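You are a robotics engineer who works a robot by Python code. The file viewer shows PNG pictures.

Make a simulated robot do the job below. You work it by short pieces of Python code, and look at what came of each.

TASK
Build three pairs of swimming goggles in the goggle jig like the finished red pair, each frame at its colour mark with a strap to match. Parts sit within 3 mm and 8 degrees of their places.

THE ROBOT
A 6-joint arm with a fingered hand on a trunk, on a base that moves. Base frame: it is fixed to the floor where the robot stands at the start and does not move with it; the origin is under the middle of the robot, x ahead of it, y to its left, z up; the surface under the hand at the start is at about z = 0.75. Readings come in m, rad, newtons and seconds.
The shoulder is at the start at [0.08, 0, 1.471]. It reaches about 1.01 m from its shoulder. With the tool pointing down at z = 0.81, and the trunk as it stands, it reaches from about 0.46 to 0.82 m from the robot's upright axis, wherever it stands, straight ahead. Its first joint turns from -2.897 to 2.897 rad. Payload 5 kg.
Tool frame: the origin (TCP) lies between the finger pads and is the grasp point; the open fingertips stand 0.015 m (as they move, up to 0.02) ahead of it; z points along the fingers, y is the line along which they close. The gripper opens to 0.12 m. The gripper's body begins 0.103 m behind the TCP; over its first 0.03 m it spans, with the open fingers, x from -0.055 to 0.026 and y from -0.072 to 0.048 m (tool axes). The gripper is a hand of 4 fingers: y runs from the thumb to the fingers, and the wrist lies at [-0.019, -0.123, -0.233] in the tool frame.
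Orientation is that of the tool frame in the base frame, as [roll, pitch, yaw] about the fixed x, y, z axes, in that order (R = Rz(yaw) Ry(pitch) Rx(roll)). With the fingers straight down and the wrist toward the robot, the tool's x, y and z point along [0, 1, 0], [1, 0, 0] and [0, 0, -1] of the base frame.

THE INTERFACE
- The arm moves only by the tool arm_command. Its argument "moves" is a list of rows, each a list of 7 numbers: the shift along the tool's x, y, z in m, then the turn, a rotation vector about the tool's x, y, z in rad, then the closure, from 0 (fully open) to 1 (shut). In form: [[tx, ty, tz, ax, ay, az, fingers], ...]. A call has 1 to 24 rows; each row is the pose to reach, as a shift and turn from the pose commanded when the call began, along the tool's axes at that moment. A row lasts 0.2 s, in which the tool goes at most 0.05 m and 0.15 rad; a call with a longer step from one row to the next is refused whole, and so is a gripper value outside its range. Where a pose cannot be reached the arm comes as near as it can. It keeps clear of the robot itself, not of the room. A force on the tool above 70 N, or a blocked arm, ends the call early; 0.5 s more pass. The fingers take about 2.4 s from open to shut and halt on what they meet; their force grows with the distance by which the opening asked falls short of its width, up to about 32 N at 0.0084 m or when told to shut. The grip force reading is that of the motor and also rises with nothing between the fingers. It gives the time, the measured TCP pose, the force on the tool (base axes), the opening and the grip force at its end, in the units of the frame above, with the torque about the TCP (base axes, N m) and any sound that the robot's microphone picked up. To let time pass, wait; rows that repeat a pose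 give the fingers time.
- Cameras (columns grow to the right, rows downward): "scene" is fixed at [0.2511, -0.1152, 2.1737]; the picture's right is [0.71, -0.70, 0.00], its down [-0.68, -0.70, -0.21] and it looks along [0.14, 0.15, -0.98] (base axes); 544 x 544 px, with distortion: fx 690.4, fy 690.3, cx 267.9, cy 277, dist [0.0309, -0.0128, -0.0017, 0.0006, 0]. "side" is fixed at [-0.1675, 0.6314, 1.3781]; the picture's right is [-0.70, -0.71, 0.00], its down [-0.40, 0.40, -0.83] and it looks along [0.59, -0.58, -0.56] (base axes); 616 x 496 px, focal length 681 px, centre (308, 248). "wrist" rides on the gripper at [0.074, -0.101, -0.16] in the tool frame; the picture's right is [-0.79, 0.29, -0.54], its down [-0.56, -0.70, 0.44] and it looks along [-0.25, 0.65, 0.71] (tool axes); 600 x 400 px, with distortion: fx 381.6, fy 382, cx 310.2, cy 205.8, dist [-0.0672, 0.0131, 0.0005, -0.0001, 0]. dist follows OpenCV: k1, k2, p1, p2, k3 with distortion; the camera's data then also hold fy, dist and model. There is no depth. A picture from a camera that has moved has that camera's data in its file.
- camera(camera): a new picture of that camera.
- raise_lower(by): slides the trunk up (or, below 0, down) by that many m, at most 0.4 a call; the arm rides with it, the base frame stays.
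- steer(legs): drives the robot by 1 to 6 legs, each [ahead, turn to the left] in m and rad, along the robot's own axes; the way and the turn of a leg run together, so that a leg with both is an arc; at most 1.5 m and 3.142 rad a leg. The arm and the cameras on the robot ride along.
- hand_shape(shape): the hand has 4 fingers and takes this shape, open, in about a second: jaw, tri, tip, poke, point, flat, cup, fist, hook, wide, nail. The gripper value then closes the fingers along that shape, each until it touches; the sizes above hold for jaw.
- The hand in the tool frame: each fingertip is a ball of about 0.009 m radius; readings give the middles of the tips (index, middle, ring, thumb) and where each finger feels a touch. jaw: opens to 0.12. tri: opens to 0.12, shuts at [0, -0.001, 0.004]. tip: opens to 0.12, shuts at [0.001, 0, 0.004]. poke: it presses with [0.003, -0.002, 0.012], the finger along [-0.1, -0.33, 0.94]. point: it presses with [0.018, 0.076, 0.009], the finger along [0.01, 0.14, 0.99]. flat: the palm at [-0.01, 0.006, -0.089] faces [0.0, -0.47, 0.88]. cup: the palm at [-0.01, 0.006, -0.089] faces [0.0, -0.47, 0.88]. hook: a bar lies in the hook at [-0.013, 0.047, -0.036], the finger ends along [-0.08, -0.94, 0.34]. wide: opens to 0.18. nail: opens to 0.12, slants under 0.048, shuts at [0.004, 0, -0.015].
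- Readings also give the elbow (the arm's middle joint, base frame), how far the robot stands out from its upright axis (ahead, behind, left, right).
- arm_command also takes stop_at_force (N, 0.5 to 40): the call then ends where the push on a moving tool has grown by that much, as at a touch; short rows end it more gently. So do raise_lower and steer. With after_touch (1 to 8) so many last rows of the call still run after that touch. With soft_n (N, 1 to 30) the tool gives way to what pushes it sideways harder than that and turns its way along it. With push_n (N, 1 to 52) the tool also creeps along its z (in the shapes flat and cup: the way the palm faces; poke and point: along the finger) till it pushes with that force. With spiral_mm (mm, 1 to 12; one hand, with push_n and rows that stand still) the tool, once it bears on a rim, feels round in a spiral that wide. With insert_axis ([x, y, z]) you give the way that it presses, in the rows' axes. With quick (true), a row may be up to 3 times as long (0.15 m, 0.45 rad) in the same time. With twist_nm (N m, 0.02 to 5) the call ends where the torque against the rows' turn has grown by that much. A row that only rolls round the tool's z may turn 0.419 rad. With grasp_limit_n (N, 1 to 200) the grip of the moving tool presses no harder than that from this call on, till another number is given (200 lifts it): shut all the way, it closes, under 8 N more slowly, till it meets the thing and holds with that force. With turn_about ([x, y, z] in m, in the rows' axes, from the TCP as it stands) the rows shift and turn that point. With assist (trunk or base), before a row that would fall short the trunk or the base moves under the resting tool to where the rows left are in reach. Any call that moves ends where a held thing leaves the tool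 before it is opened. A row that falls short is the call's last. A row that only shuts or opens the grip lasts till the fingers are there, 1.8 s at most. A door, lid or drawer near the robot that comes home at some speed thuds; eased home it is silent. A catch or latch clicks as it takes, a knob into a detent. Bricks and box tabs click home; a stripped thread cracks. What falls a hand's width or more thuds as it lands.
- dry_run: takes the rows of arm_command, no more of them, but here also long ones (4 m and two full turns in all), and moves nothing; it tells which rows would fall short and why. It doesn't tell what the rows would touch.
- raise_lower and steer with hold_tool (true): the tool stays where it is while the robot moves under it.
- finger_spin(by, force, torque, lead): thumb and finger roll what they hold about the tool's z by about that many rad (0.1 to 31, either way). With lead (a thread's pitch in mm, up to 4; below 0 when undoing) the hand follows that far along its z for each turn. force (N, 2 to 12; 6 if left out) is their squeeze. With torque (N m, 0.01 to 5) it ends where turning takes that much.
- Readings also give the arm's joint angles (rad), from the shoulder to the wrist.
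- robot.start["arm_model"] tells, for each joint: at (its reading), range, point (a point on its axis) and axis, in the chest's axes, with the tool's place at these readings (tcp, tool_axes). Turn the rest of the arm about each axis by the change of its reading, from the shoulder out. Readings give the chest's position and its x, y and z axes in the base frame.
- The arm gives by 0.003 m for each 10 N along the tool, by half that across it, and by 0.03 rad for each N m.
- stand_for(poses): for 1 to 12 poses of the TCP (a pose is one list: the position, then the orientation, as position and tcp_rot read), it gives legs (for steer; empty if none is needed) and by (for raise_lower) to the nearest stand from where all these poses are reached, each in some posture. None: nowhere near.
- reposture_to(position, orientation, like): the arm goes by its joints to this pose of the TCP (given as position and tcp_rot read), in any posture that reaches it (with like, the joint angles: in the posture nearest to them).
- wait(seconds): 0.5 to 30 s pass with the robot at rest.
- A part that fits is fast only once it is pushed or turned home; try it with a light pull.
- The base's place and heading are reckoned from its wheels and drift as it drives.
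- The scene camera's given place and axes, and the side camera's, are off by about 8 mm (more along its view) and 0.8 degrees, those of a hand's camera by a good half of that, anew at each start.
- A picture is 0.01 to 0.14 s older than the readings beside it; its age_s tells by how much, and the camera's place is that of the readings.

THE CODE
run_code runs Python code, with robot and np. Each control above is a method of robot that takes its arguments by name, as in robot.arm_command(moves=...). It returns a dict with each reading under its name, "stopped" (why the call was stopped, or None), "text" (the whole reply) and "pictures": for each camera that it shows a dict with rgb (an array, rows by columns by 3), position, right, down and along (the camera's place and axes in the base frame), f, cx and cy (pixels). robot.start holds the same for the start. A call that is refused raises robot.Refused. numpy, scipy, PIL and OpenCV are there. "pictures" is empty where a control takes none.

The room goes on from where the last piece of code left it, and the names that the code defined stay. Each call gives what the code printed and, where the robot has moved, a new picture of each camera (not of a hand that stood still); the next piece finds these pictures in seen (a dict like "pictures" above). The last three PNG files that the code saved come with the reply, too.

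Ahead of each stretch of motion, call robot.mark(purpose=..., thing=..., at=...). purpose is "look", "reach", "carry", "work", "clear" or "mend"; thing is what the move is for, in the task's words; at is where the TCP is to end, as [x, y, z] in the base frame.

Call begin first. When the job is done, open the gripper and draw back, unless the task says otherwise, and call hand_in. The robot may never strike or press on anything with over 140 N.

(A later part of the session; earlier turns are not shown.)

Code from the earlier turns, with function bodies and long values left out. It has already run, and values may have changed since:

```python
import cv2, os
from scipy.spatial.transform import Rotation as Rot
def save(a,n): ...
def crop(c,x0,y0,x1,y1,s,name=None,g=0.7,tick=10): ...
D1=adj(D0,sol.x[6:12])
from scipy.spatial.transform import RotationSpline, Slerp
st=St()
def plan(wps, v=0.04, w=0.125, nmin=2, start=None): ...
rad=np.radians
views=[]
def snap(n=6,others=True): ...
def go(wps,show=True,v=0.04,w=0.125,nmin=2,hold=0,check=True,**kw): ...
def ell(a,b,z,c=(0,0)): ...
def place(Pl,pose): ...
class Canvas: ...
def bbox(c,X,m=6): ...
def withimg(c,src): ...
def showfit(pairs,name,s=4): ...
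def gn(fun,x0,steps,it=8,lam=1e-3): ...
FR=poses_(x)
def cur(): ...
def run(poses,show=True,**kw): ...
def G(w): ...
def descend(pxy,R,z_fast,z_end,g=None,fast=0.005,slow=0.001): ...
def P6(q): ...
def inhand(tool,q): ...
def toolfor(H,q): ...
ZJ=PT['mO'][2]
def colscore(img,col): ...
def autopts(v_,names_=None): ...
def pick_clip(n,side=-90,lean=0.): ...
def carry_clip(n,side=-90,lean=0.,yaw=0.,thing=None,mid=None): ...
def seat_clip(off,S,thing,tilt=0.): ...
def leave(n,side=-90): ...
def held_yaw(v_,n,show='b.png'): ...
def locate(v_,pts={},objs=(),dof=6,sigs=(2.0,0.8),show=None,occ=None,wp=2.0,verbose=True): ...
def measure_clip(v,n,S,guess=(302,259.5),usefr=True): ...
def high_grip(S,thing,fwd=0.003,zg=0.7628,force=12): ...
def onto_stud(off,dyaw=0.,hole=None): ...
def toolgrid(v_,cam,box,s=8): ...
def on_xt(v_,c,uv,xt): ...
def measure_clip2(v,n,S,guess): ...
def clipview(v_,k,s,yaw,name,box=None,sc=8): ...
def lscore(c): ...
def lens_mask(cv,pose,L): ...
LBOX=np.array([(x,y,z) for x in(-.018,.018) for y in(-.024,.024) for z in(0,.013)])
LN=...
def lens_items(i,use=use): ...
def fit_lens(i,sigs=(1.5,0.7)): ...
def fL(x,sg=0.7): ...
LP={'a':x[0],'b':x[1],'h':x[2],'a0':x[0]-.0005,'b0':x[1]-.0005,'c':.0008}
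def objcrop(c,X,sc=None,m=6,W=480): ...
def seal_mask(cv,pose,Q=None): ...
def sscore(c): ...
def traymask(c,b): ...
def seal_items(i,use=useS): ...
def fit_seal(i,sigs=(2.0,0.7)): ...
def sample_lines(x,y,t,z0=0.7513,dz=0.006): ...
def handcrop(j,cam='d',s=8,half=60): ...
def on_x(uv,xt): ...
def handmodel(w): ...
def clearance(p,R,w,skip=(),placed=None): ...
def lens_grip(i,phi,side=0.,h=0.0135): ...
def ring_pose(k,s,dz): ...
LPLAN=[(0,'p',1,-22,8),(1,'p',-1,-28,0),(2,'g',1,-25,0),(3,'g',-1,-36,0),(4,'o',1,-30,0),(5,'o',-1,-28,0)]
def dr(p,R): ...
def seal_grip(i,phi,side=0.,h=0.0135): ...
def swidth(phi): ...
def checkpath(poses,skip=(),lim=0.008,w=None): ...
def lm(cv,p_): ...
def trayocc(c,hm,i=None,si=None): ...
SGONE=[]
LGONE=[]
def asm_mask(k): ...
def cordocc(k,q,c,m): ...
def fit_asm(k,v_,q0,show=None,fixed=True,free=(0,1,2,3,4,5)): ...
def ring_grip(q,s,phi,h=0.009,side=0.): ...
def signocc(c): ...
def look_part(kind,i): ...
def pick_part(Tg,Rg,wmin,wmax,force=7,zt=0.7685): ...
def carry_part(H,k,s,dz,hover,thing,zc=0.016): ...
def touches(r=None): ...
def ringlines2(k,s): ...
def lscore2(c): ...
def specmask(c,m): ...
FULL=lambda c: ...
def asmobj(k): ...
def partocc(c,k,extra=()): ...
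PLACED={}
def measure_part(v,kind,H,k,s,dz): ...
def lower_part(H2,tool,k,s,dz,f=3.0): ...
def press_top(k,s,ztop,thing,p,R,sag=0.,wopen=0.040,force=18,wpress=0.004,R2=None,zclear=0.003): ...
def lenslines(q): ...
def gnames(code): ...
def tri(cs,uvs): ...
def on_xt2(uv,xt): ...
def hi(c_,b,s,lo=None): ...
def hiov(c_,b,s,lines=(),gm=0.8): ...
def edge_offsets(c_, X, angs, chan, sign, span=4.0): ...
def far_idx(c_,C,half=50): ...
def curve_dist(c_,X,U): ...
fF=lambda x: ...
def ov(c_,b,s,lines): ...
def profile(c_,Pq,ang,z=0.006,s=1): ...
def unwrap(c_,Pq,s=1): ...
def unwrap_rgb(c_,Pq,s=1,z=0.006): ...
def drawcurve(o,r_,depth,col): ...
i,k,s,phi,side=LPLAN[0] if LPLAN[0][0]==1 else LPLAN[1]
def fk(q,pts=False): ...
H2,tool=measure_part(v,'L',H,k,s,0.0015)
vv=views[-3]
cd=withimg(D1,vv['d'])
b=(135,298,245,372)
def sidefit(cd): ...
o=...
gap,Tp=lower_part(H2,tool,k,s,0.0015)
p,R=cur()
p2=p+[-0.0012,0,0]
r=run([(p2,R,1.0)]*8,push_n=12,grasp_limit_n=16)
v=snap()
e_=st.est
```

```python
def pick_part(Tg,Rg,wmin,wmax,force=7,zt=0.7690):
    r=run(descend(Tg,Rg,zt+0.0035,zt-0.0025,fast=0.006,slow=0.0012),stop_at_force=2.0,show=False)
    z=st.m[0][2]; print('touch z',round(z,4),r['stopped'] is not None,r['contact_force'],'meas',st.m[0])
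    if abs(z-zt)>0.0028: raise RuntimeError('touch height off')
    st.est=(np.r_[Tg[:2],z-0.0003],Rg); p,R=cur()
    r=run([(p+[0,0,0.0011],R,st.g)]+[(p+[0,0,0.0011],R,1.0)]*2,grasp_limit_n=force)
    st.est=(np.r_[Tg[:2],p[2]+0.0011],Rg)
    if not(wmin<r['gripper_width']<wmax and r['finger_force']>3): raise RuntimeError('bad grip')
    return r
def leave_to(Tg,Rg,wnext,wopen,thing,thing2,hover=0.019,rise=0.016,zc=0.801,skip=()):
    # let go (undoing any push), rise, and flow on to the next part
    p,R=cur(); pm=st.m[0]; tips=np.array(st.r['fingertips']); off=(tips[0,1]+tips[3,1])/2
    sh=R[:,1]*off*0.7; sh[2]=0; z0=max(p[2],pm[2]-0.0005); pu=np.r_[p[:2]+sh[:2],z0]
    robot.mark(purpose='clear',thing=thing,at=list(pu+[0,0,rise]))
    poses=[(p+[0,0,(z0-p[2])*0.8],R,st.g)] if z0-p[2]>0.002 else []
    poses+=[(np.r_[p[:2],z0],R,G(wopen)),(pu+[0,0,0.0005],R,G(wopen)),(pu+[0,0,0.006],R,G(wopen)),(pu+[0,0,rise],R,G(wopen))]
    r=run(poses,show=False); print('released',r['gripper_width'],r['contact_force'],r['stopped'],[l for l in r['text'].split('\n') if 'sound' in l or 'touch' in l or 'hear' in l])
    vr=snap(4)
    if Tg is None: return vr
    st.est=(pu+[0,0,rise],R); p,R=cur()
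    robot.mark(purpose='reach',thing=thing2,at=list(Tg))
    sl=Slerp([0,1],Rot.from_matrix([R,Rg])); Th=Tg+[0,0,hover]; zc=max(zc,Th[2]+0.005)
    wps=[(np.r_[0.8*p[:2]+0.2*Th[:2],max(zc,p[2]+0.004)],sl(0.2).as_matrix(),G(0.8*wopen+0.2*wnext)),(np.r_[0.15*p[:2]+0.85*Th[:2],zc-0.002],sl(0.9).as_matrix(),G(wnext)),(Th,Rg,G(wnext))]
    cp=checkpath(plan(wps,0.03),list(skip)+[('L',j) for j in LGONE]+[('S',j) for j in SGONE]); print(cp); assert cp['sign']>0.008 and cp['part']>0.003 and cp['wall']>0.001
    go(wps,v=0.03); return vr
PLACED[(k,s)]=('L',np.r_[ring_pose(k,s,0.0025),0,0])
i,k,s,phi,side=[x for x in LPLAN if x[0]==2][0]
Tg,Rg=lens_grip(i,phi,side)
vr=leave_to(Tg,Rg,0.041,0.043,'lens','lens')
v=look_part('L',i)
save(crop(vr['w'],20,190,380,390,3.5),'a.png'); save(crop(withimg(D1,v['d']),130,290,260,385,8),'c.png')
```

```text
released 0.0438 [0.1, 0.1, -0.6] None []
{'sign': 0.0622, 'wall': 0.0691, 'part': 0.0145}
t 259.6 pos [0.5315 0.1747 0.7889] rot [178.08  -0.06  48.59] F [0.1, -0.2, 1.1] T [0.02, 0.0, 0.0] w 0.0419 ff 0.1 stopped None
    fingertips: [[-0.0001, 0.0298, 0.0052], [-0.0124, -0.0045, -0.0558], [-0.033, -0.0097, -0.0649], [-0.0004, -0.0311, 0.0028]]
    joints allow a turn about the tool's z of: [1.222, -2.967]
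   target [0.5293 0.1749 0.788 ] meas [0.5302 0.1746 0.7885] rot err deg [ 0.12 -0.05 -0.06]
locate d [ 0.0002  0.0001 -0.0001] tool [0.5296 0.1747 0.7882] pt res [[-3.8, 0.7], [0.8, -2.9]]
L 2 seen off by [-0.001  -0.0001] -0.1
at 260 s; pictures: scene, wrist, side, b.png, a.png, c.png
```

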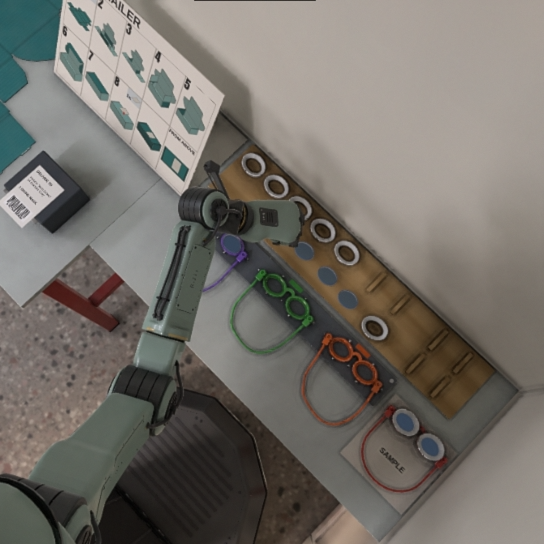

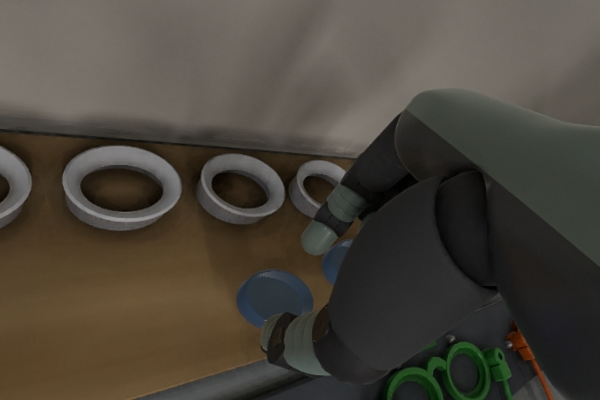

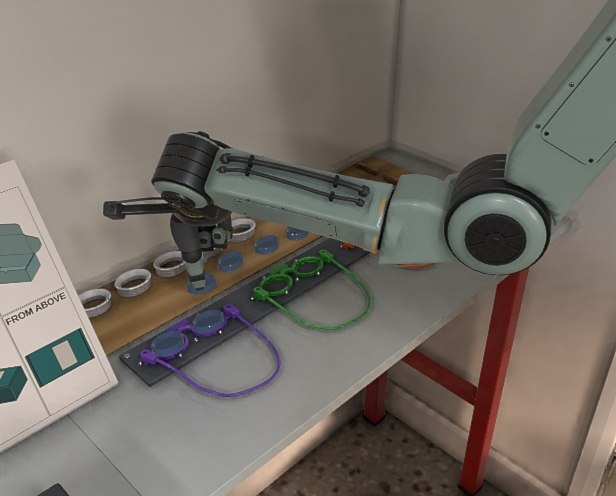

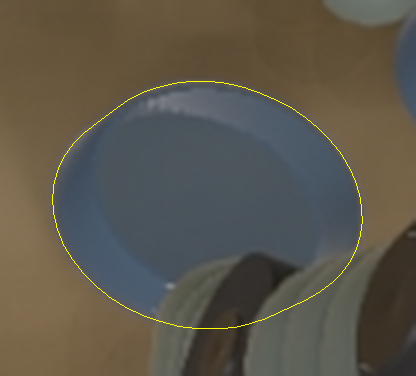

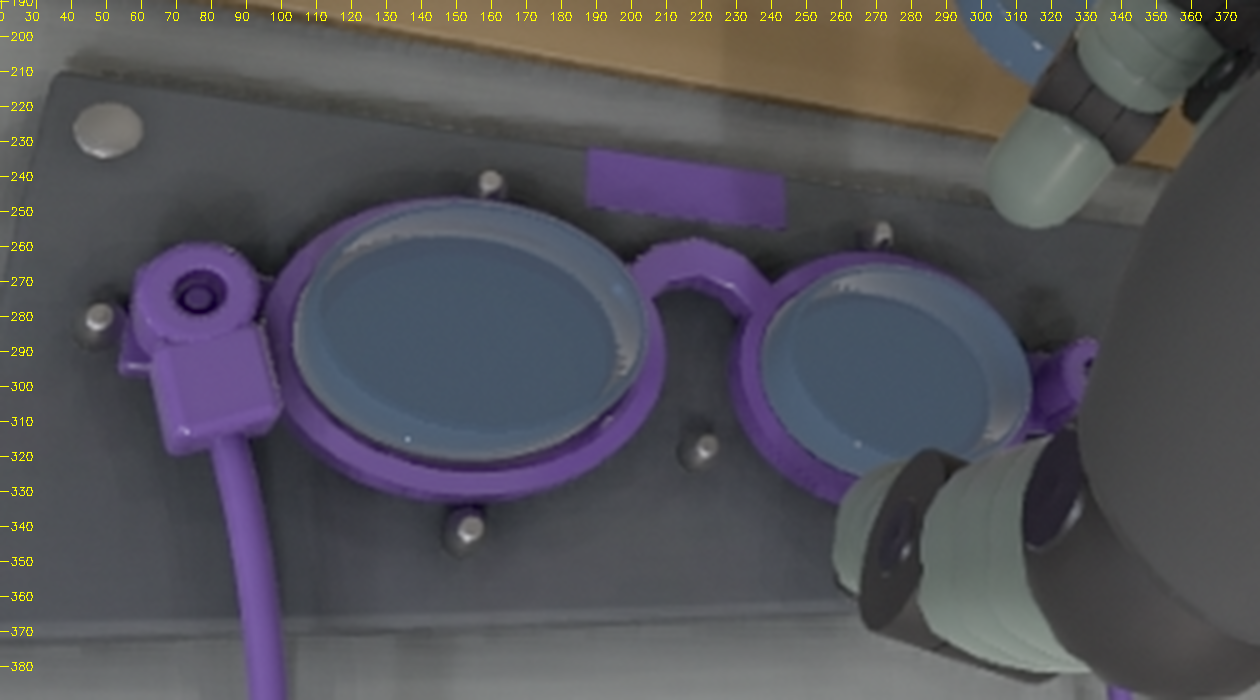

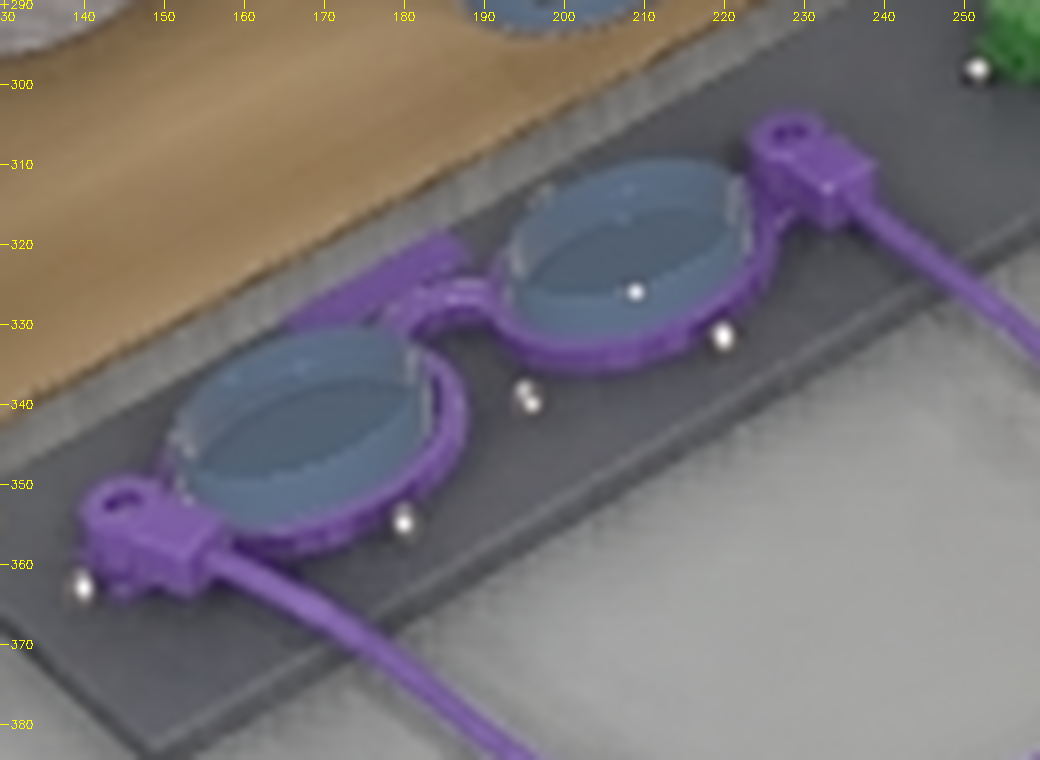

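```python
def vesica(cv,pose,t=0.0009,fl=0.002):
    return np.minimum(cv.poly(place(ell(LP['a']-t,LP['b']-t,LP['h']),pose)),cv.poly(place(ell(LP['a']-t,LP['b']-t,fl),pose)))
def ves_fit(cams,qs,free=(0,1,2,3),show=None,bands=None):
    qs=np.r_[qs,np.zeros(6-len(qs))]; free=list(free); its=[]
    for c_,oc in cams:
        b_=bbox(c_,place(LBOX,P6(qs)),4); cv=Canvas(c_,b_); f=c_['rgbf'][b_[1]:b_[3],b_[0]:b_[2]]
        m0=cv.down(vesica(cv,P6(qs))); sil=cv.down(lens_mask(cv,P6(qs),LP))
        rad_=max(2,int(0.0022*c_['f']/np.linalg.norm(qs[:3]-c_['position'])+0.5)); K=np.ones((2*rad_+1,)*2,np.uint8)
        band=(cv2.dilate((m0>.5).astype(np.uint8),K)>0)&(cv2.erode((m0>.5).astype(np.uint8),K)==0)&(cv2.erode((sil>.9).astype(np.uint8),np.ones((3,3),np.uint8))>0)
        if oc is not None: band&=oc[b_[1]:b_[3],b_[0]:b_[2]]==0
        y_=f[...,2]; lo=np.median(y_[m0>0.95]); hi=np.percentile(y_[band],80); y_=np.clip((hi-y_)/(hi-lo),0,1).astype(np.float32)
        its.append((cv,y_,band.astype(np.float32)))
    def full(x): q_=qs.copy(); q_[free]=x; return q_
    def fres(x):
        out=[]
        for cv,y_,w_ in its:
            m=cv2.GaussianBlur(cv.down(vesica(cv,P6(full(x)))),(0,0),0.6); out.append(((y_-m)*w_).ravel()/np.sqrt(w_.sum())*10)
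        return np.concatenate(out+[(x-qs[free])/np.array([.02,.02,.02,.3,.3,.3])[free]])
    x,c_=gn(fres,qs[free],np.array([.0003,.0003,.0003,.01,.01,.01])[free],10)
    if show: showfit([(cv,vesica(cv,P6(full(x)))) for cv,_,_ in its],show)
    return full(x)
pts=autopts(vr); tool_,cw,hm_=locate(vr,pts)
qf=fit_asm('p',{**vr,'hm':np.maximum(vr['hm'],partocc(cw,'p'))},np.r_[FR['p'][:2],ZJ,FR['p'][3],0,0],show='a.png',fixed=False,free=(0,1,3)); print(qf,np.degrees(qf[3]),FR['p'])
FR['p']=np.array([qf[0],qf[1],FR['p'][2],qf[3]])
cd=withimg(D1,v['d'])
for s_ in (1,-1):
    qs=np.r_[ring_pose('p',s_,0.0025),0,0]
    for it in range(2): qs=ves_fit([(cw,vr['hm']),(cd,None)],qs,show='b.png' if s_==1 else 'c.png')
    print(s_,((qs[:3]-ring_pose('p',s_,0)[:3])*1000).round(2),np.degrees(qs[3]-FR['p'][3]).round(1))
```

```text
locate d [ 0.0004 -0.     -0.0002 -0.0011  0.0001  0.0014] tool [0.447  0.2238 0.791 ] pt res [[0.3, 0.2], [-0.1, 0.3], [-0.3, 0.1], [-0.3, -0.0], [-0.1, -0.2], [0.3, -1.1], [0.1, -0.0]]
[ 0.447   0.2583  0.7562 -0.0162  0.      0.    ] -0.9254090784805563 [np.float64(0.44676150536798553), np.float64(0.2583844454976085), np.float64(0.7562408703826446), np.float64(-0.002070375971584073)]
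1 [0.02 1.22 3.74] -7.6
-1 [-1.62  1.47  3.66] -10.8
at 260 s; pictures: a.png, b.png, c.png
```

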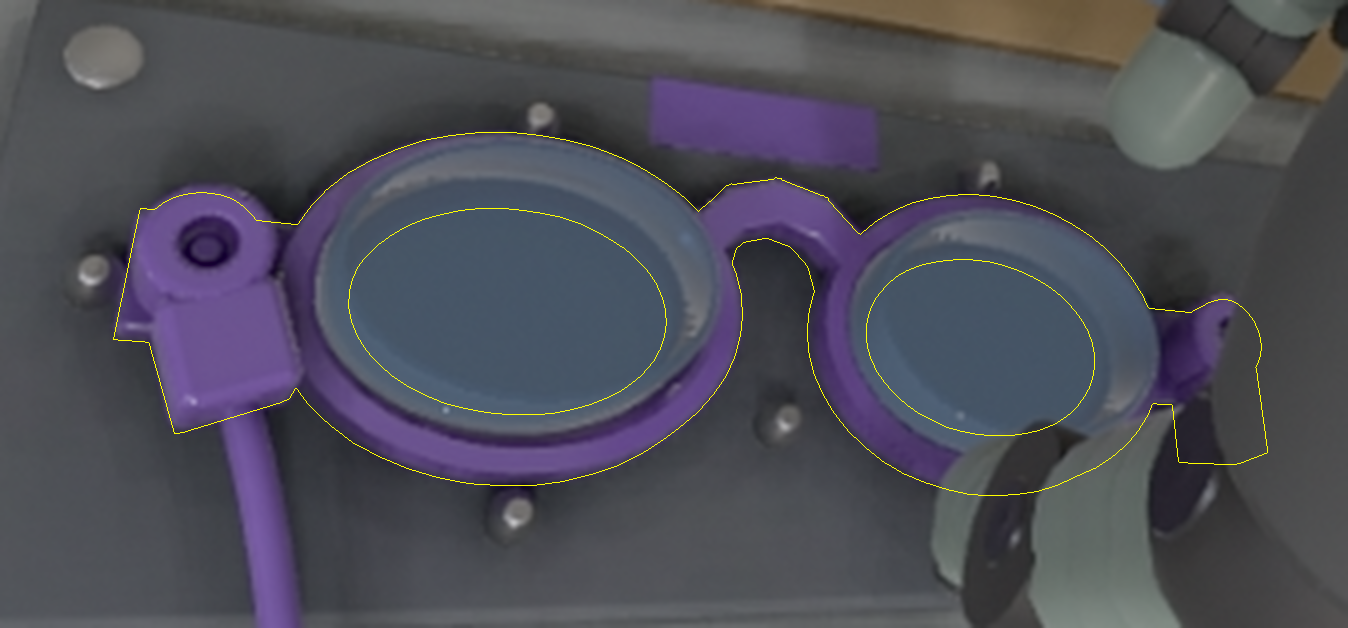

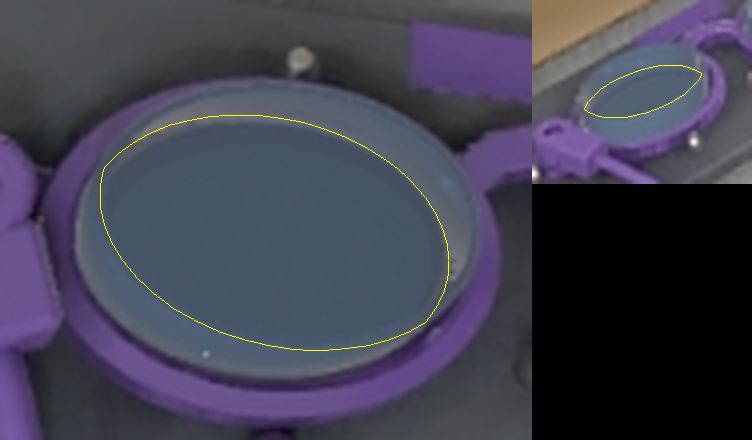

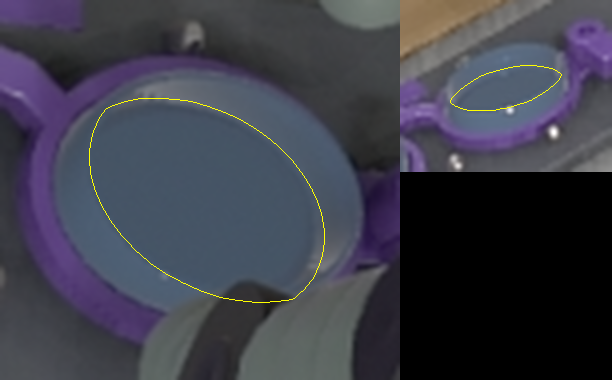

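```python
def grab_lens(i,k,s,Tg,Rg):
    r=pick_part(Tg,Rg,0.024,0.036); tips=np.array(r['fingertips']); off=(tips[0,1]+tips[3,1])/2
    z=st.est[0][2]
    H=inhand((np.r_[Tg[:2],z],Rg),np.r_[LN[i][:2],0.7528,LN[i][3]]); H=(H[0]+[0,off+0.0008,0],H[1]); LGONE.append(i); print('H',H[0])
    v,Tp,Rp=carry_part(H,k,s,0.0015,0.0095,'lens')
    H2,tool=measure_part(v,'L',H,k,s,0.0015)
    return H2,tool,v
H2,tool,v=grab_lens(i,k,s,Tg,Rg)
```

```text
touch z 0.7708 True [-0.8, 0.1, -0.2] meas [0.5288 0.1754 0.7708]
t 263.4 pos [0.531  0.1748 0.7712] rot [177.9   -0.23  48.87] F [-0.2, -0.7, 2.5] T [0.01, 0.02, 0.0] w 0.0237 ff 7.4 stopped None
    mean force: [-0.37, 0.12, 1.44]
    fingertips: [[0.0007, 0.0214, 0.0046], [-0.0109, -0.0041, -0.0638], [-0.0331, -0.0072, -0.0715], [-0.0003, -0.0247, 0.0037]]
    touch: [[0.0002, 0.0152, 0.0079], -, -, [0.0021, -0.0179, 0.0069]]
    joints allow a turn about the tool's z of: [1.047, -2.793]
   target [0.5293 0.1749 0.7716] meas [0.53   0.1745 0.7721] rot err deg [ 0.14 -0.24  0.09]
Traceback (most recent call last):
  File "code185", line 8, in <module>
    H2,tool,v=grab_lens(i,k,s,Tg,Rg)
              ~~~~~~~~~^^^^^^^^^^^^^
  File "code185", line 2, in grab_lens
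    r=pick_part(Tg,Rg,0.024,0.036); tips=np.array(r['fingertips']); off=(tips[0,1]+tips[3,1])/2
  File "code182", line 8, in pick_part
    if not(wmin<r['gripper_width']<wmax and r['finger_force']>3): raise RuntimeError('bad grip')
                                                                  ^^^^^^^^^^^^^^^^^^^^^^^^^^^^^^
RuntimeError: bad grip
at 263 s; pictures: scene, wrist, side
```

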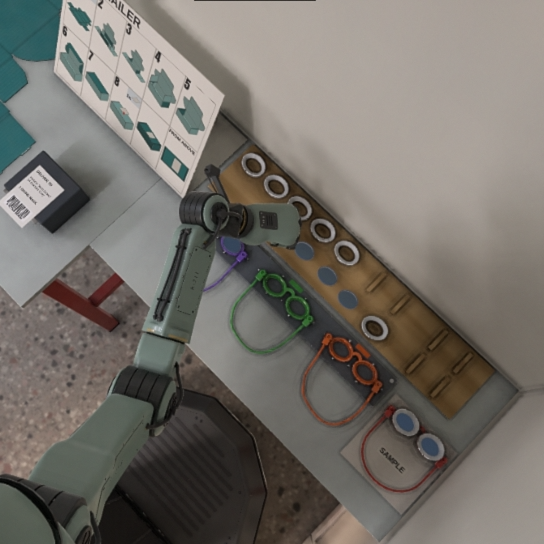

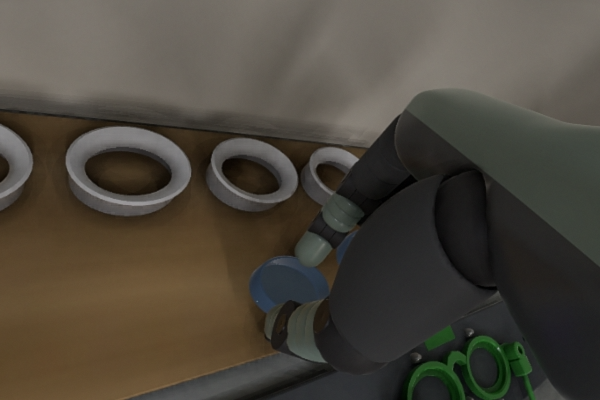

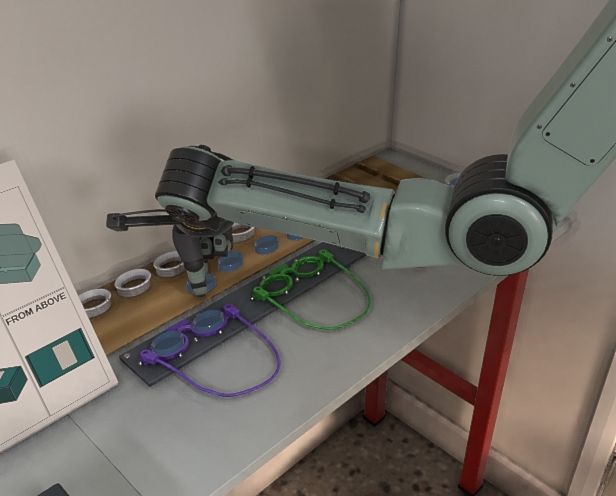

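```python
robot.mark(purpose='mend',thing='lens',at=list(Tg))
p,R=cur(); p=np.r_[p[:2],0.7718]; st.est=(p,R)
p2=p-[0,0,0.0022]
r=run([(p,R,G(0.036)),(p2,R,G(0.036)),(p2,R,1.0),(p2,R,1.0)],grasp_limit_n=7)
st.est=(p2,R)
```

```text
t 265.7 pos [0.5282 0.1762 0.7711] rot [178.08  -0.11  48.87] F [-0.1, 0.2, 2.3] T [0.0, 0.04, 0.0] w 0.0299 ff 6.9 stopped None
    mean force: [-0.71, 0.53, 2.86]
    fingertips: [[0.0008, 0.023, 0.0038], [-0.0107, -0.0038, -0.061], [-0.0328, -0.0084, -0.0691], [0.0, -0.0243, 0.0034]]
    touch: [[0.0003, 0.0176, 0.0068], -, -, [0.0017, -0.0196, 0.0075]]
    joints allow a turn about the tool's z of: [1.047, -2.793]
   target [0.5293 0.1749 0.7696] meas [0.5286 0.1756 0.7706] rot err deg [ 0.17 -0.15  0.11]
at 266 s; pictures: scene, wrist, side
```

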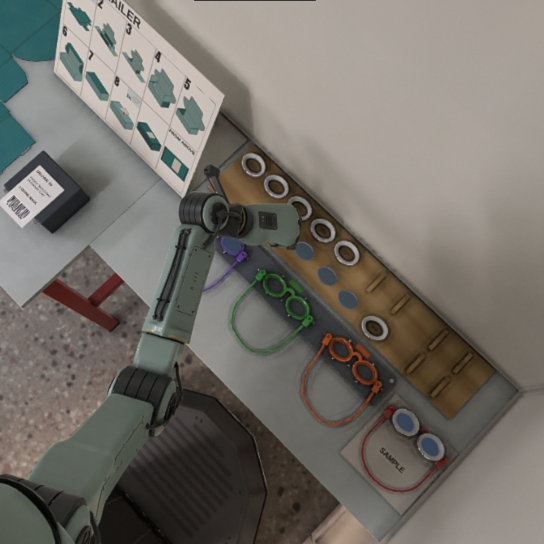

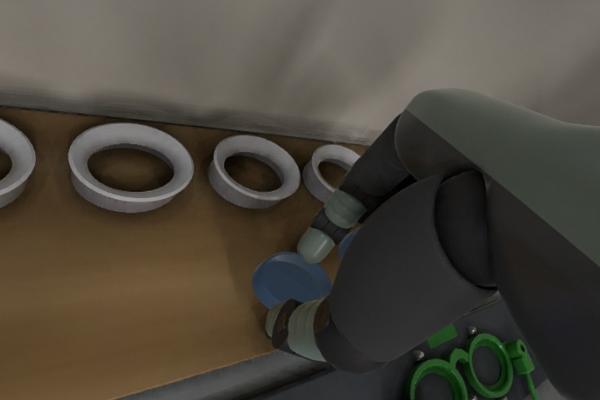

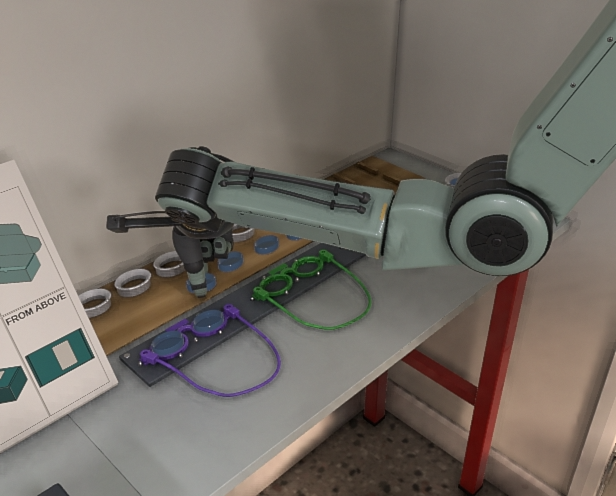

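```python
def carry_lens(i,k,s,Tg,Rg,z):
    tips=np.array(st.r['fingertips']); off=(tips[0,1]+tips[3,1])/2
    H=inhand((np.r_[Tg[:2],z],Rg),np.r_[LN[i][:2],0.7528,LN[i][3]]); H=(H[0]+[0,off+0.0008,0],H[1]); LGONE.append(i); print('H',H[0])
    v,Tp,Rp=carry_part(H,k,s,0.0015,0.0095,'lens')
    H2,tool=measure_part(v,'L',H,k,s,0.0015)
    return H2,tool,v
H2,tool,v=carry_lens(i,k,s,Tg,Rg,0.7698)
```

```text
H [ 0.0003 -0.0011  0.017 ]
{'sign': 0.0628, 'wall': 0.0713, 'part': 1}
t 267.5 pos [0.4458 0.0989 0.7845] rot [177.9    0.06  64.63] F [-0.2, 0.0, 0.0] T [-0.01, 0.0, 0.01] w 0.0303 ff 7.2 stopped None
    fingertips: [[0.0011, 0.0234, 0.0056], [-0.0114, -0.0038, -0.0689], [-0.0322, -0.0052, -0.0775], [0.0006, -0.0237, 0.0025]]
    touch: [[0.0001, 0.0172, 0.0076], -, -, [0.0015, -0.016, 0.0051]]
    joints allow a turn about the tool's z of: [1.222, -2.793]
   target [0.4473 0.0993 0.7842] meas [0.4454 0.0987 0.7844] rot err deg [-0.05 -0.02  0.03]
locate d [ 0.0008 -0.0001 -0.0002 -0.0019  0.      0.0016] tool [0.4465 0.0986 0.7842] pt res [[0.6, 0.4], [-0.5, 0.6], [0.1, 0.3], [0.1, -0.5], [0.2, -0.1]]
['pTR', 'pR', 'gL', 'oBL', 'oN']
moved in hand [0.0013 0.0007] 0.7 | off target [ 0.0006 -0.0001  0.0095] 0.9
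at 268 s; pictures: scene, wrist, side, c.png, b.png
```

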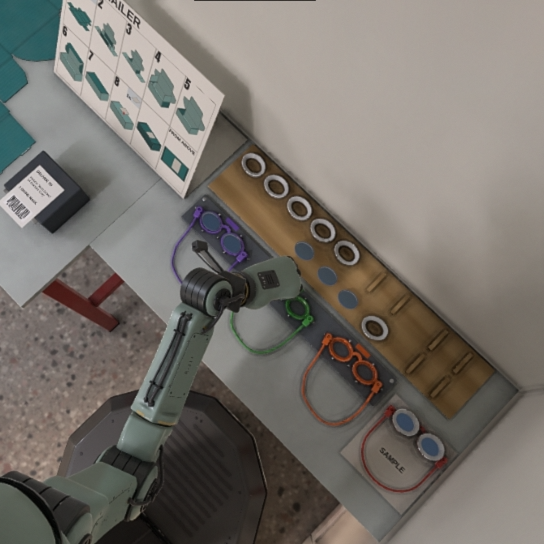

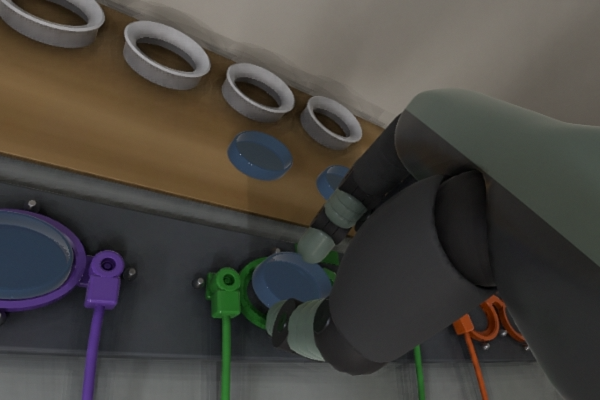

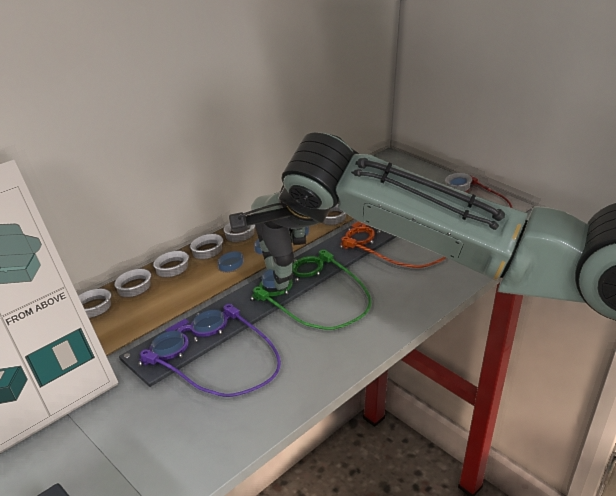

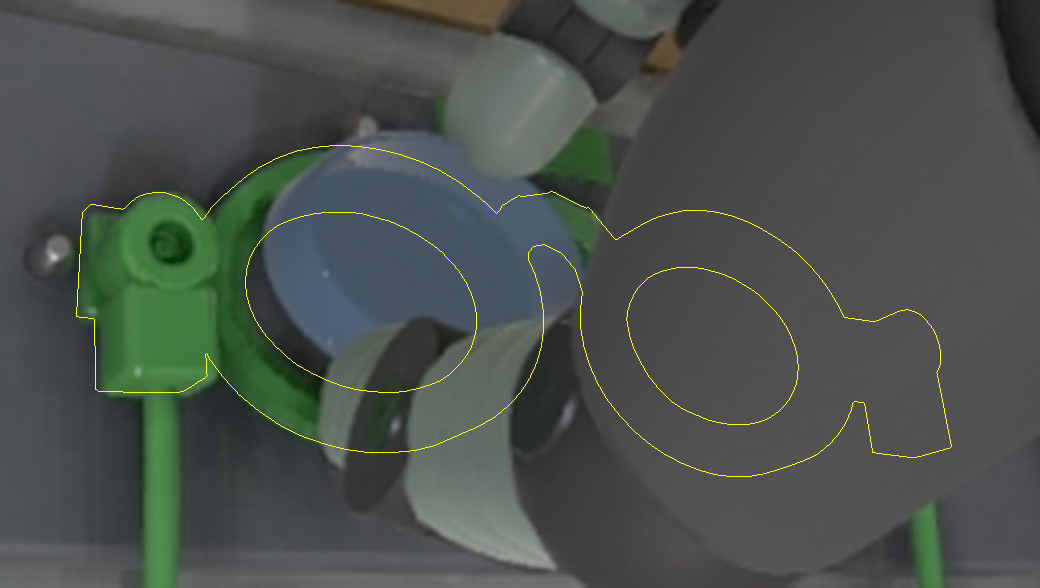

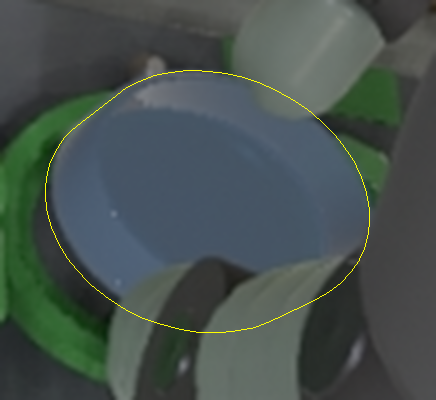

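```python
def seat_lens(H2,tool,k,s,dxy=(0,0),force=8):
    p,R=cur(); Tp,Rp=toolfor(H2,ring_pose(k,s,0.0015)); Tp[:2]+=dxy
    dR=Rot.from_matrix(Rp@tool[1].T).as_rotvec(); Rp=Rot.from_rotvec([0,0,dR[2]]).as_matrix()@R
    r=run(descend(Tp,Rp,Tp[2]+0.0058,Tp[2]-0.001,fast=0.002,slow=0.0014),stop_at_force=3.5,show=False)
    z=st.m[0][2]; print('first resistance %.4f above seat'%(z-Tp[2]),r['stopped'] is not None,r['contact_force'],r['gripper_width'])
    st.est=(np.r_[Tp[:2],(z-0.0005) if r['stopped'] else Tp[2]-0.001],Rp)
    if z-Tp[2]>0.0042: return z-Tp[2]
    p,R=cur(); r=run([(p-[0.0005,0.0003,0],R,1.0)]*5,push_n=force,grasp_limit_n=12)
    z=st.m[0][2]; st.est=(np.r_[p[:2]-[0.0005,0.0003],z-0.00053*np.linalg.norm(r['contact_force'])],R); print('pushed to %.4f above seat'%(z-Tp[2]))
    return z-Tp[2]
gap=seat_lens(H2,tool,k,s,(-0.0002,0.0005))
v=snap(); save(hiov(v['w'],(180,220,360,360),7),'a.png')
```

```text
first resistance 0.0016 above seat True [-0.5, 0.8, 1.1] 0.0305
t 270.7 pos [0.4461 0.0996 0.7762] rot [177.85  -0.17  64.  ] F [-0.5, 1.1, 8.4] T [0.03, 0.07, -0.03] w 0.0289 ff 12.4 stopped None
    mean force: [0.21, 1.07, 7.28]
    fingertips: [[0.0012, 0.0228, 0.0043], [-0.0114, -0.0038, -0.0689], [-0.0322, -0.0052, -0.0775], [0.0008, -0.0244, 0.003]]
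    touch: [[-0.0002, 0.0169, 0.0056], -, -, [0.0006, -0.0187, 0.0074]]
    joints allow a turn about the tool's z of: [1.396, -2.967]
   target [0.4452 0.0989 0.7759] meas [0.4462 0.0989 0.776 ] rot err deg [ 0.07 -0.21  0.34]
pushed to 0.0013 above seat
at 271 s; pictures: scene, wrist, side, a.png
```

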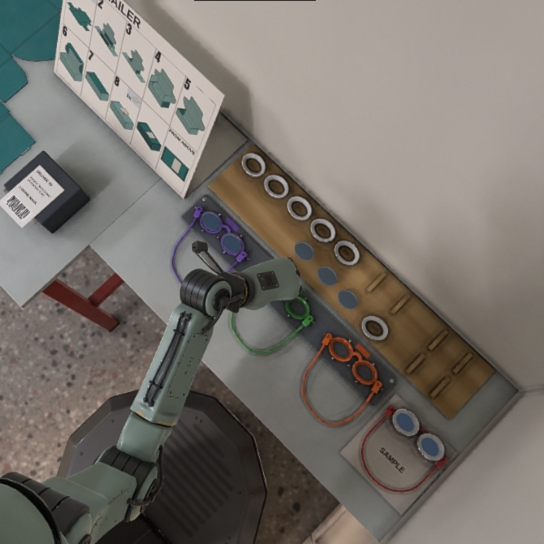

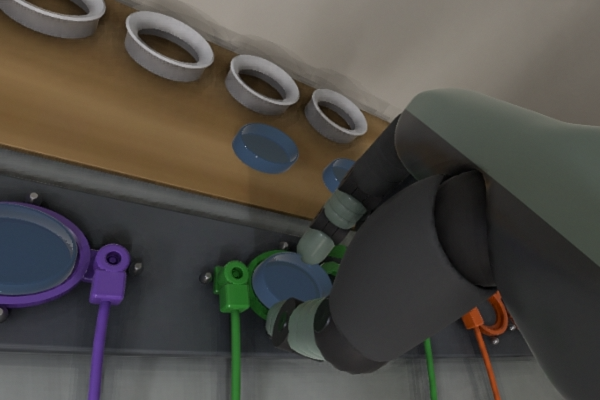

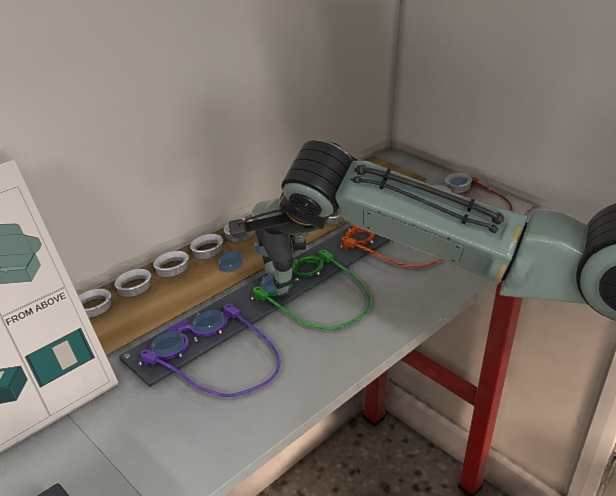

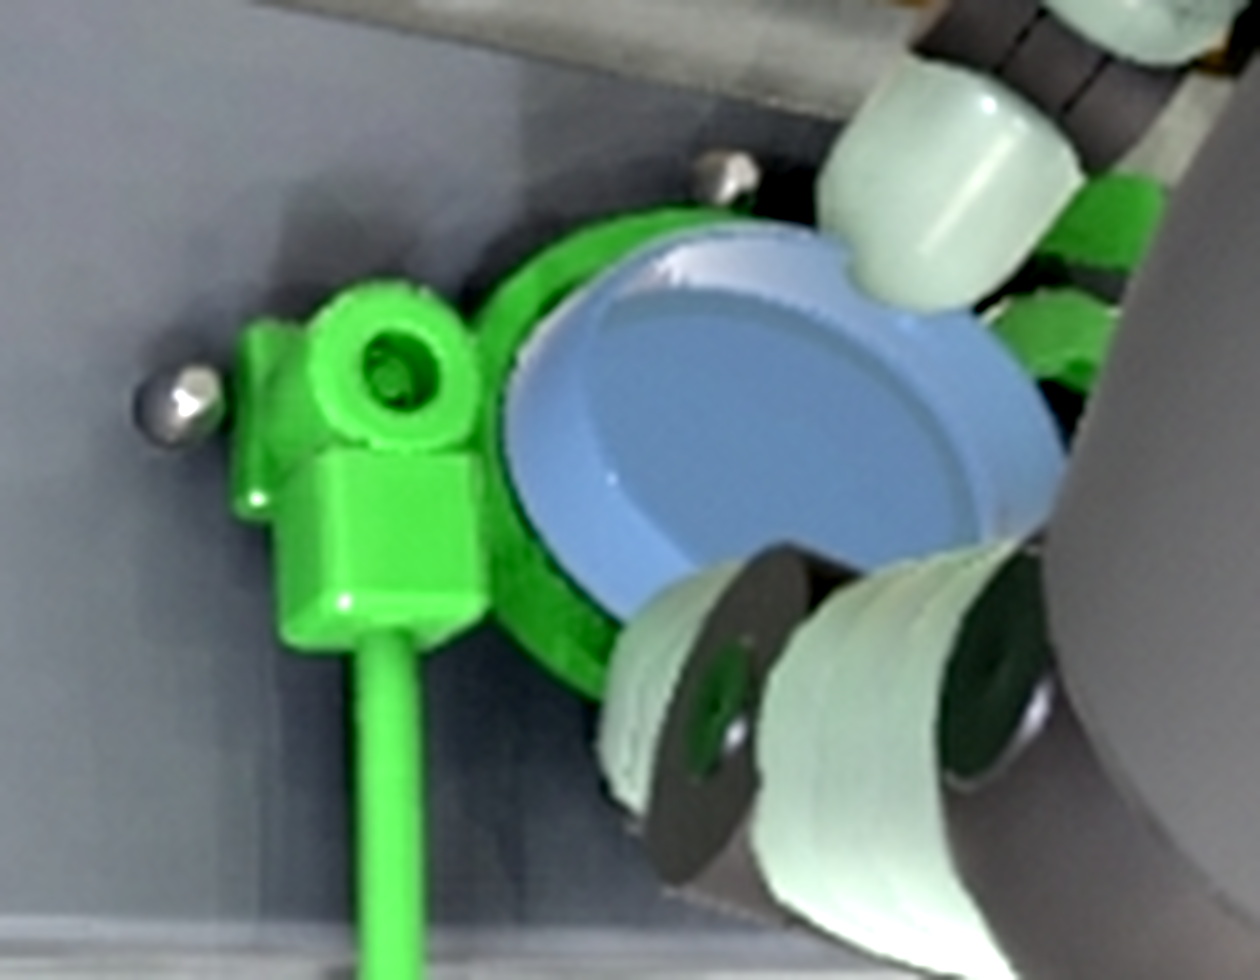

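```python
PLACED[(k,s)]=('L',np.r_[ring_pose(k,s,0.0025),0,0])
i,k,s,phi,side=[x for x in LPLAN if x[0]==3][0]
for ph in (-30,-36,-42,-48):
    Tg,Rg=lens_grip(i,ph,side); print(ph,clearance(Tg,Rg,0.042,[('L',j) for j in LGONE+[i]]),2/np.hypot(np.cos(rad(ph))/LP['b'],np.sin(rad(ph))/LP['a']))
Tg,Rg=lens_grip(i,phi,side)
vr=leave_to(Tg,Rg,0.042,0.042,'lens','lens',skip=[('L',i)])
v=look_part('L',i)
save(crop(vr['w'],150,210,380,390,5),'a.png')
```

```text
-30 ({'sign': 0.1378, 'wall': 0.0493, 'part': -0.0003}, ('S', 3)) 0.03494763377357574
-36 ({'sign': 0.1276, 'wall': 0.0511, 'part': 0.0025}, ('S', 3)) 0.035852033004527904
-42 ({'sign': 0.119, 'wall': 0.0533, 'part': 0.0053}, ('S', 3)) 0.03690275058846822
-48 ({'sign': 0.1122, 'wall': 0.056, 'part': 0.0085}, ('S', 3)) 0.03807852213445581
released 0.0435 [0.5, 0.2, -0.2] None []
{'sign': 0.1312, 'wall': 0.0511, 'part': 0.012}
t 274.5 pos [0.5423 0.1088 0.7897] rot [177.85   0.06  59.24] F [0.7, -0.8, 0.4] T [-0.01, 0.01, 0.03] w 0.0434 ff 0.0 stopped None
    fingertips: [[0.0003, 0.0299, 0.0047], [-0.0118, -0.0043, -0.0562], [-0.0323, -0.0085, -0.0652], [0.0006, -0.0311, 0.0033]]
    joints allow a turn about the tool's z of: [1.571, -2.793]
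   target [0.5431 0.108  0.788 ] meas [0.5422 0.1081 0.7894] rot err deg [-0.05 -0.07  0.08]
L 3 seen off by [-0.0004 -0.0011] -0.2
at 274 s; pictures: scene, wrist, side, b.png, a.png
```

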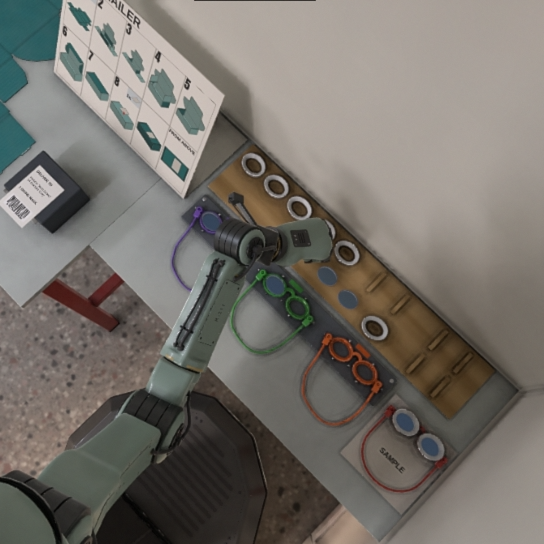

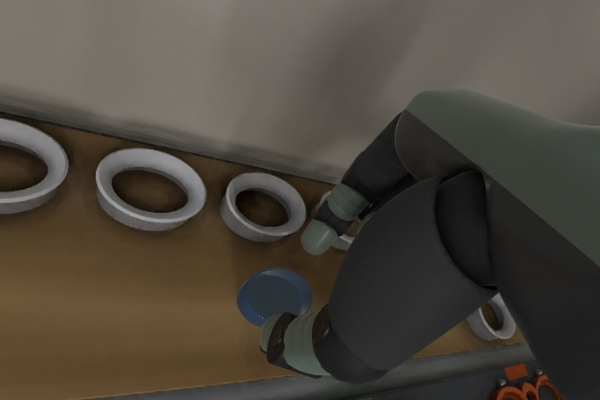

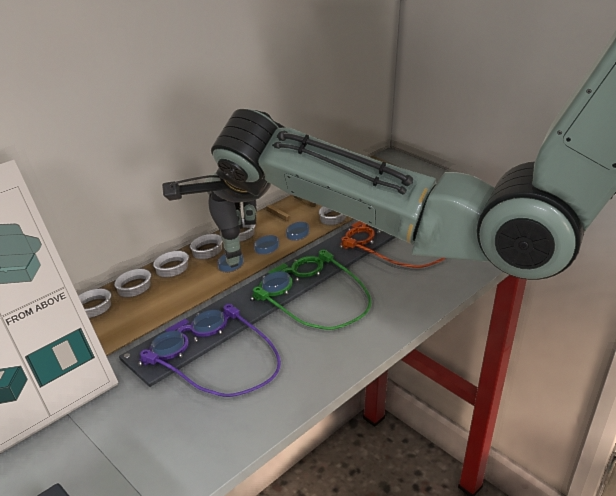

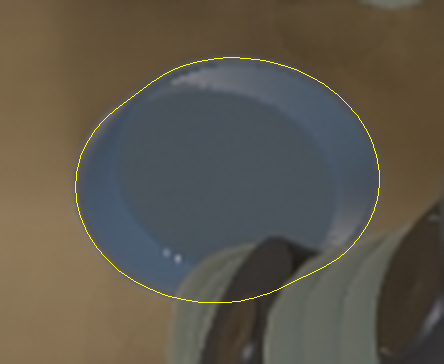

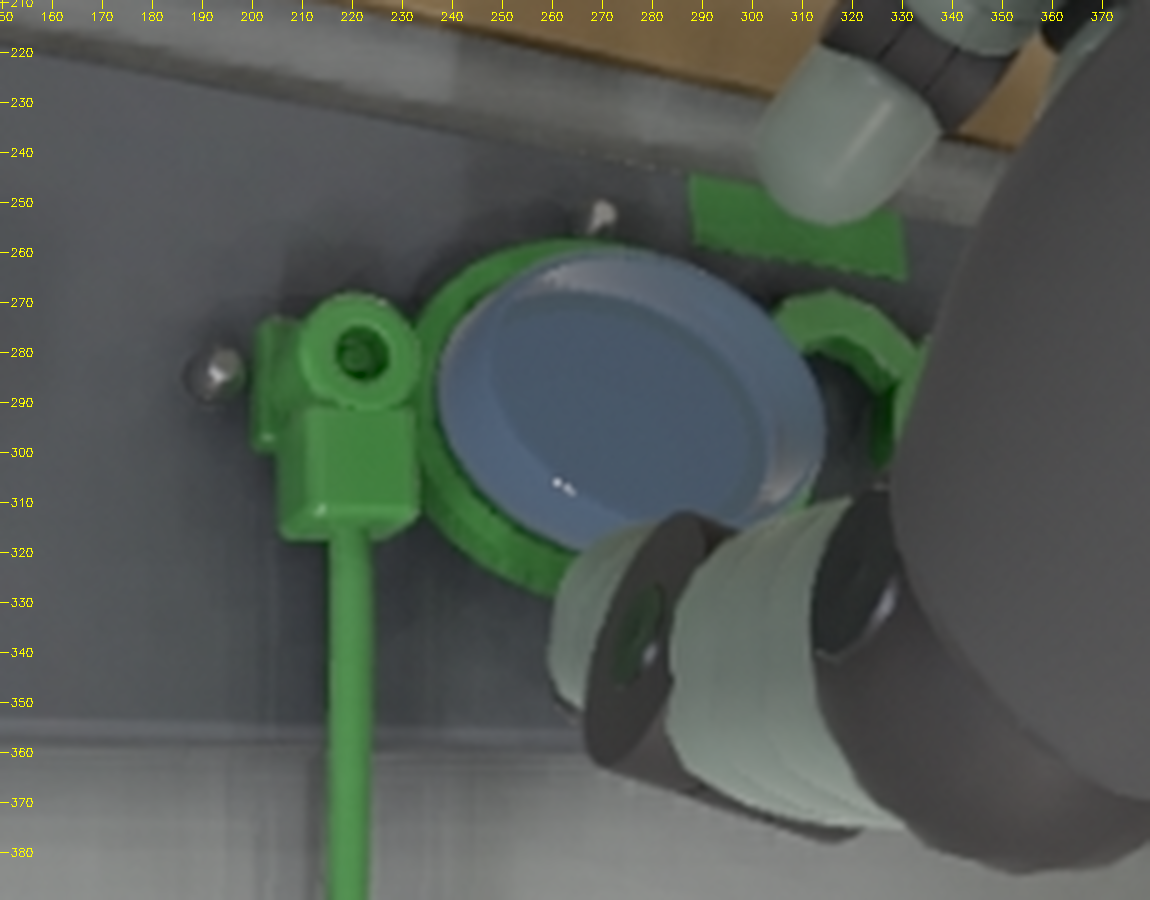

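```python
def pick_part(Tg,Rg,wmin,wmax,force=7,zt=0.7697,up=0.0006):
    r=run(descend(Tg,Rg,zt+0.0035,zt-0.003,fast=0.006,slow=0.0013),stop_at_force=2.0,show=False)
    z=st.m[0][2]; print('touch z',round(z,4),r['stopped'] is not None,r['contact_force'],'meas',st.m[0])
    if abs(z-zt)>0.0028: raise RuntimeError('touch height off')
    st.est=(np.r_[Tg[:2],z-0.0003],Rg); p,R=cur()
    r=run([(p+[0,0,up],R,st.g)]+[(p+[0,0,up],R,1.0)]*2,grasp_limit_n=force)
    st.est=(np.r_[Tg[:2],p[2]+up],Rg)
    tips=np.array(r['fingertips']); w=tips[0,1]-tips[3,1]-0.018; print('tip gap %.4f'%w)
    if not(wmin<w<wmax and r['finger_force']>3): raise RuntimeError('bad grip')
    return r
r=pick_part(Tg,Rg,0.026,0.036)
H2,tool,v=carry_lens(i,k,s,Tg,Rg,st.est[0][2]-0.0005)
```

```text
touch z 0.7708 True [0.5, -0.1, 0.9] meas [0.5441 0.1076 0.7708]
t 277.9 pos [0.5432 0.1079 0.7721] rot [177.79   0.    59.13] F [-0.3, -0.1, 1.4] T [0.01, -0.05, -0.03] w 0.0319 ff 5.4 stopped None
    mean force: [-0.3, 0.5, 0.42]
    fingertips: [[0.0006, 0.0251, 0.0047], [-0.0121, -0.0043, -0.0604], [-0.0334, -0.0066, -0.0706], [0.0002, -0.0243, 0.0032]]
    touch: [[0.0009, 0.0187, 0.0077], -, -, [0.0027, -0.0169, 0.0061]]
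    joints allow a turn about the tool's z of: [1.396, -2.618]
   target [0.5431 0.108  0.7711] meas [0.5431 0.1074 0.7715] rot err deg [-0.03 -0.2   0.01]
tip gap 0.0314
H [ 0.0003 -0.0001  0.0177]
{'sign': 0.1327, 'wall': 0.0546, 'part': 1}
t 278.9 pos [0.5329 0.0993 0.7833] rot [177.79   0.    58.9 ] F [-0.1, 0.3, -0.1] T [0.0, 0.02, 0.01] w 0.0177 ff 0.2 stopped stopped in row 3: the held thing left the tool; the commanded pose is now the measured one
    fingertips: [[0.0008, 0.0207, 0.0049], [-0.0108, -0.0037, -0.0556], [-0.0335, -0.0091, -0.0662], [0.0001, -0.0194, 0.0046]]
    joints allow a turn about the tool's z of: [1.745, -2.793]
    stopped in row 3: the held thing left the tool; the commanded pose is now the measured one
   target [0.4459 0.0339 0.785 ] meas [0.5326 0.0998 0.7835] rot err deg [-0.06 -0.09  5.25]
locate d [ 0.0007  0.0004 -0.0004  0.0008 -0.0003  0.0007] tool [0.5325 0.0997 0.784 ] pt res [[-0.5, -0.2]]
['oTL']
moved in hand [0.0052 0.0127] -8.6 | off target [0.0919 0.0786 0.0085] -3.3
at 279 s; pictures: scene, wrist, side, c.png, b.png
```

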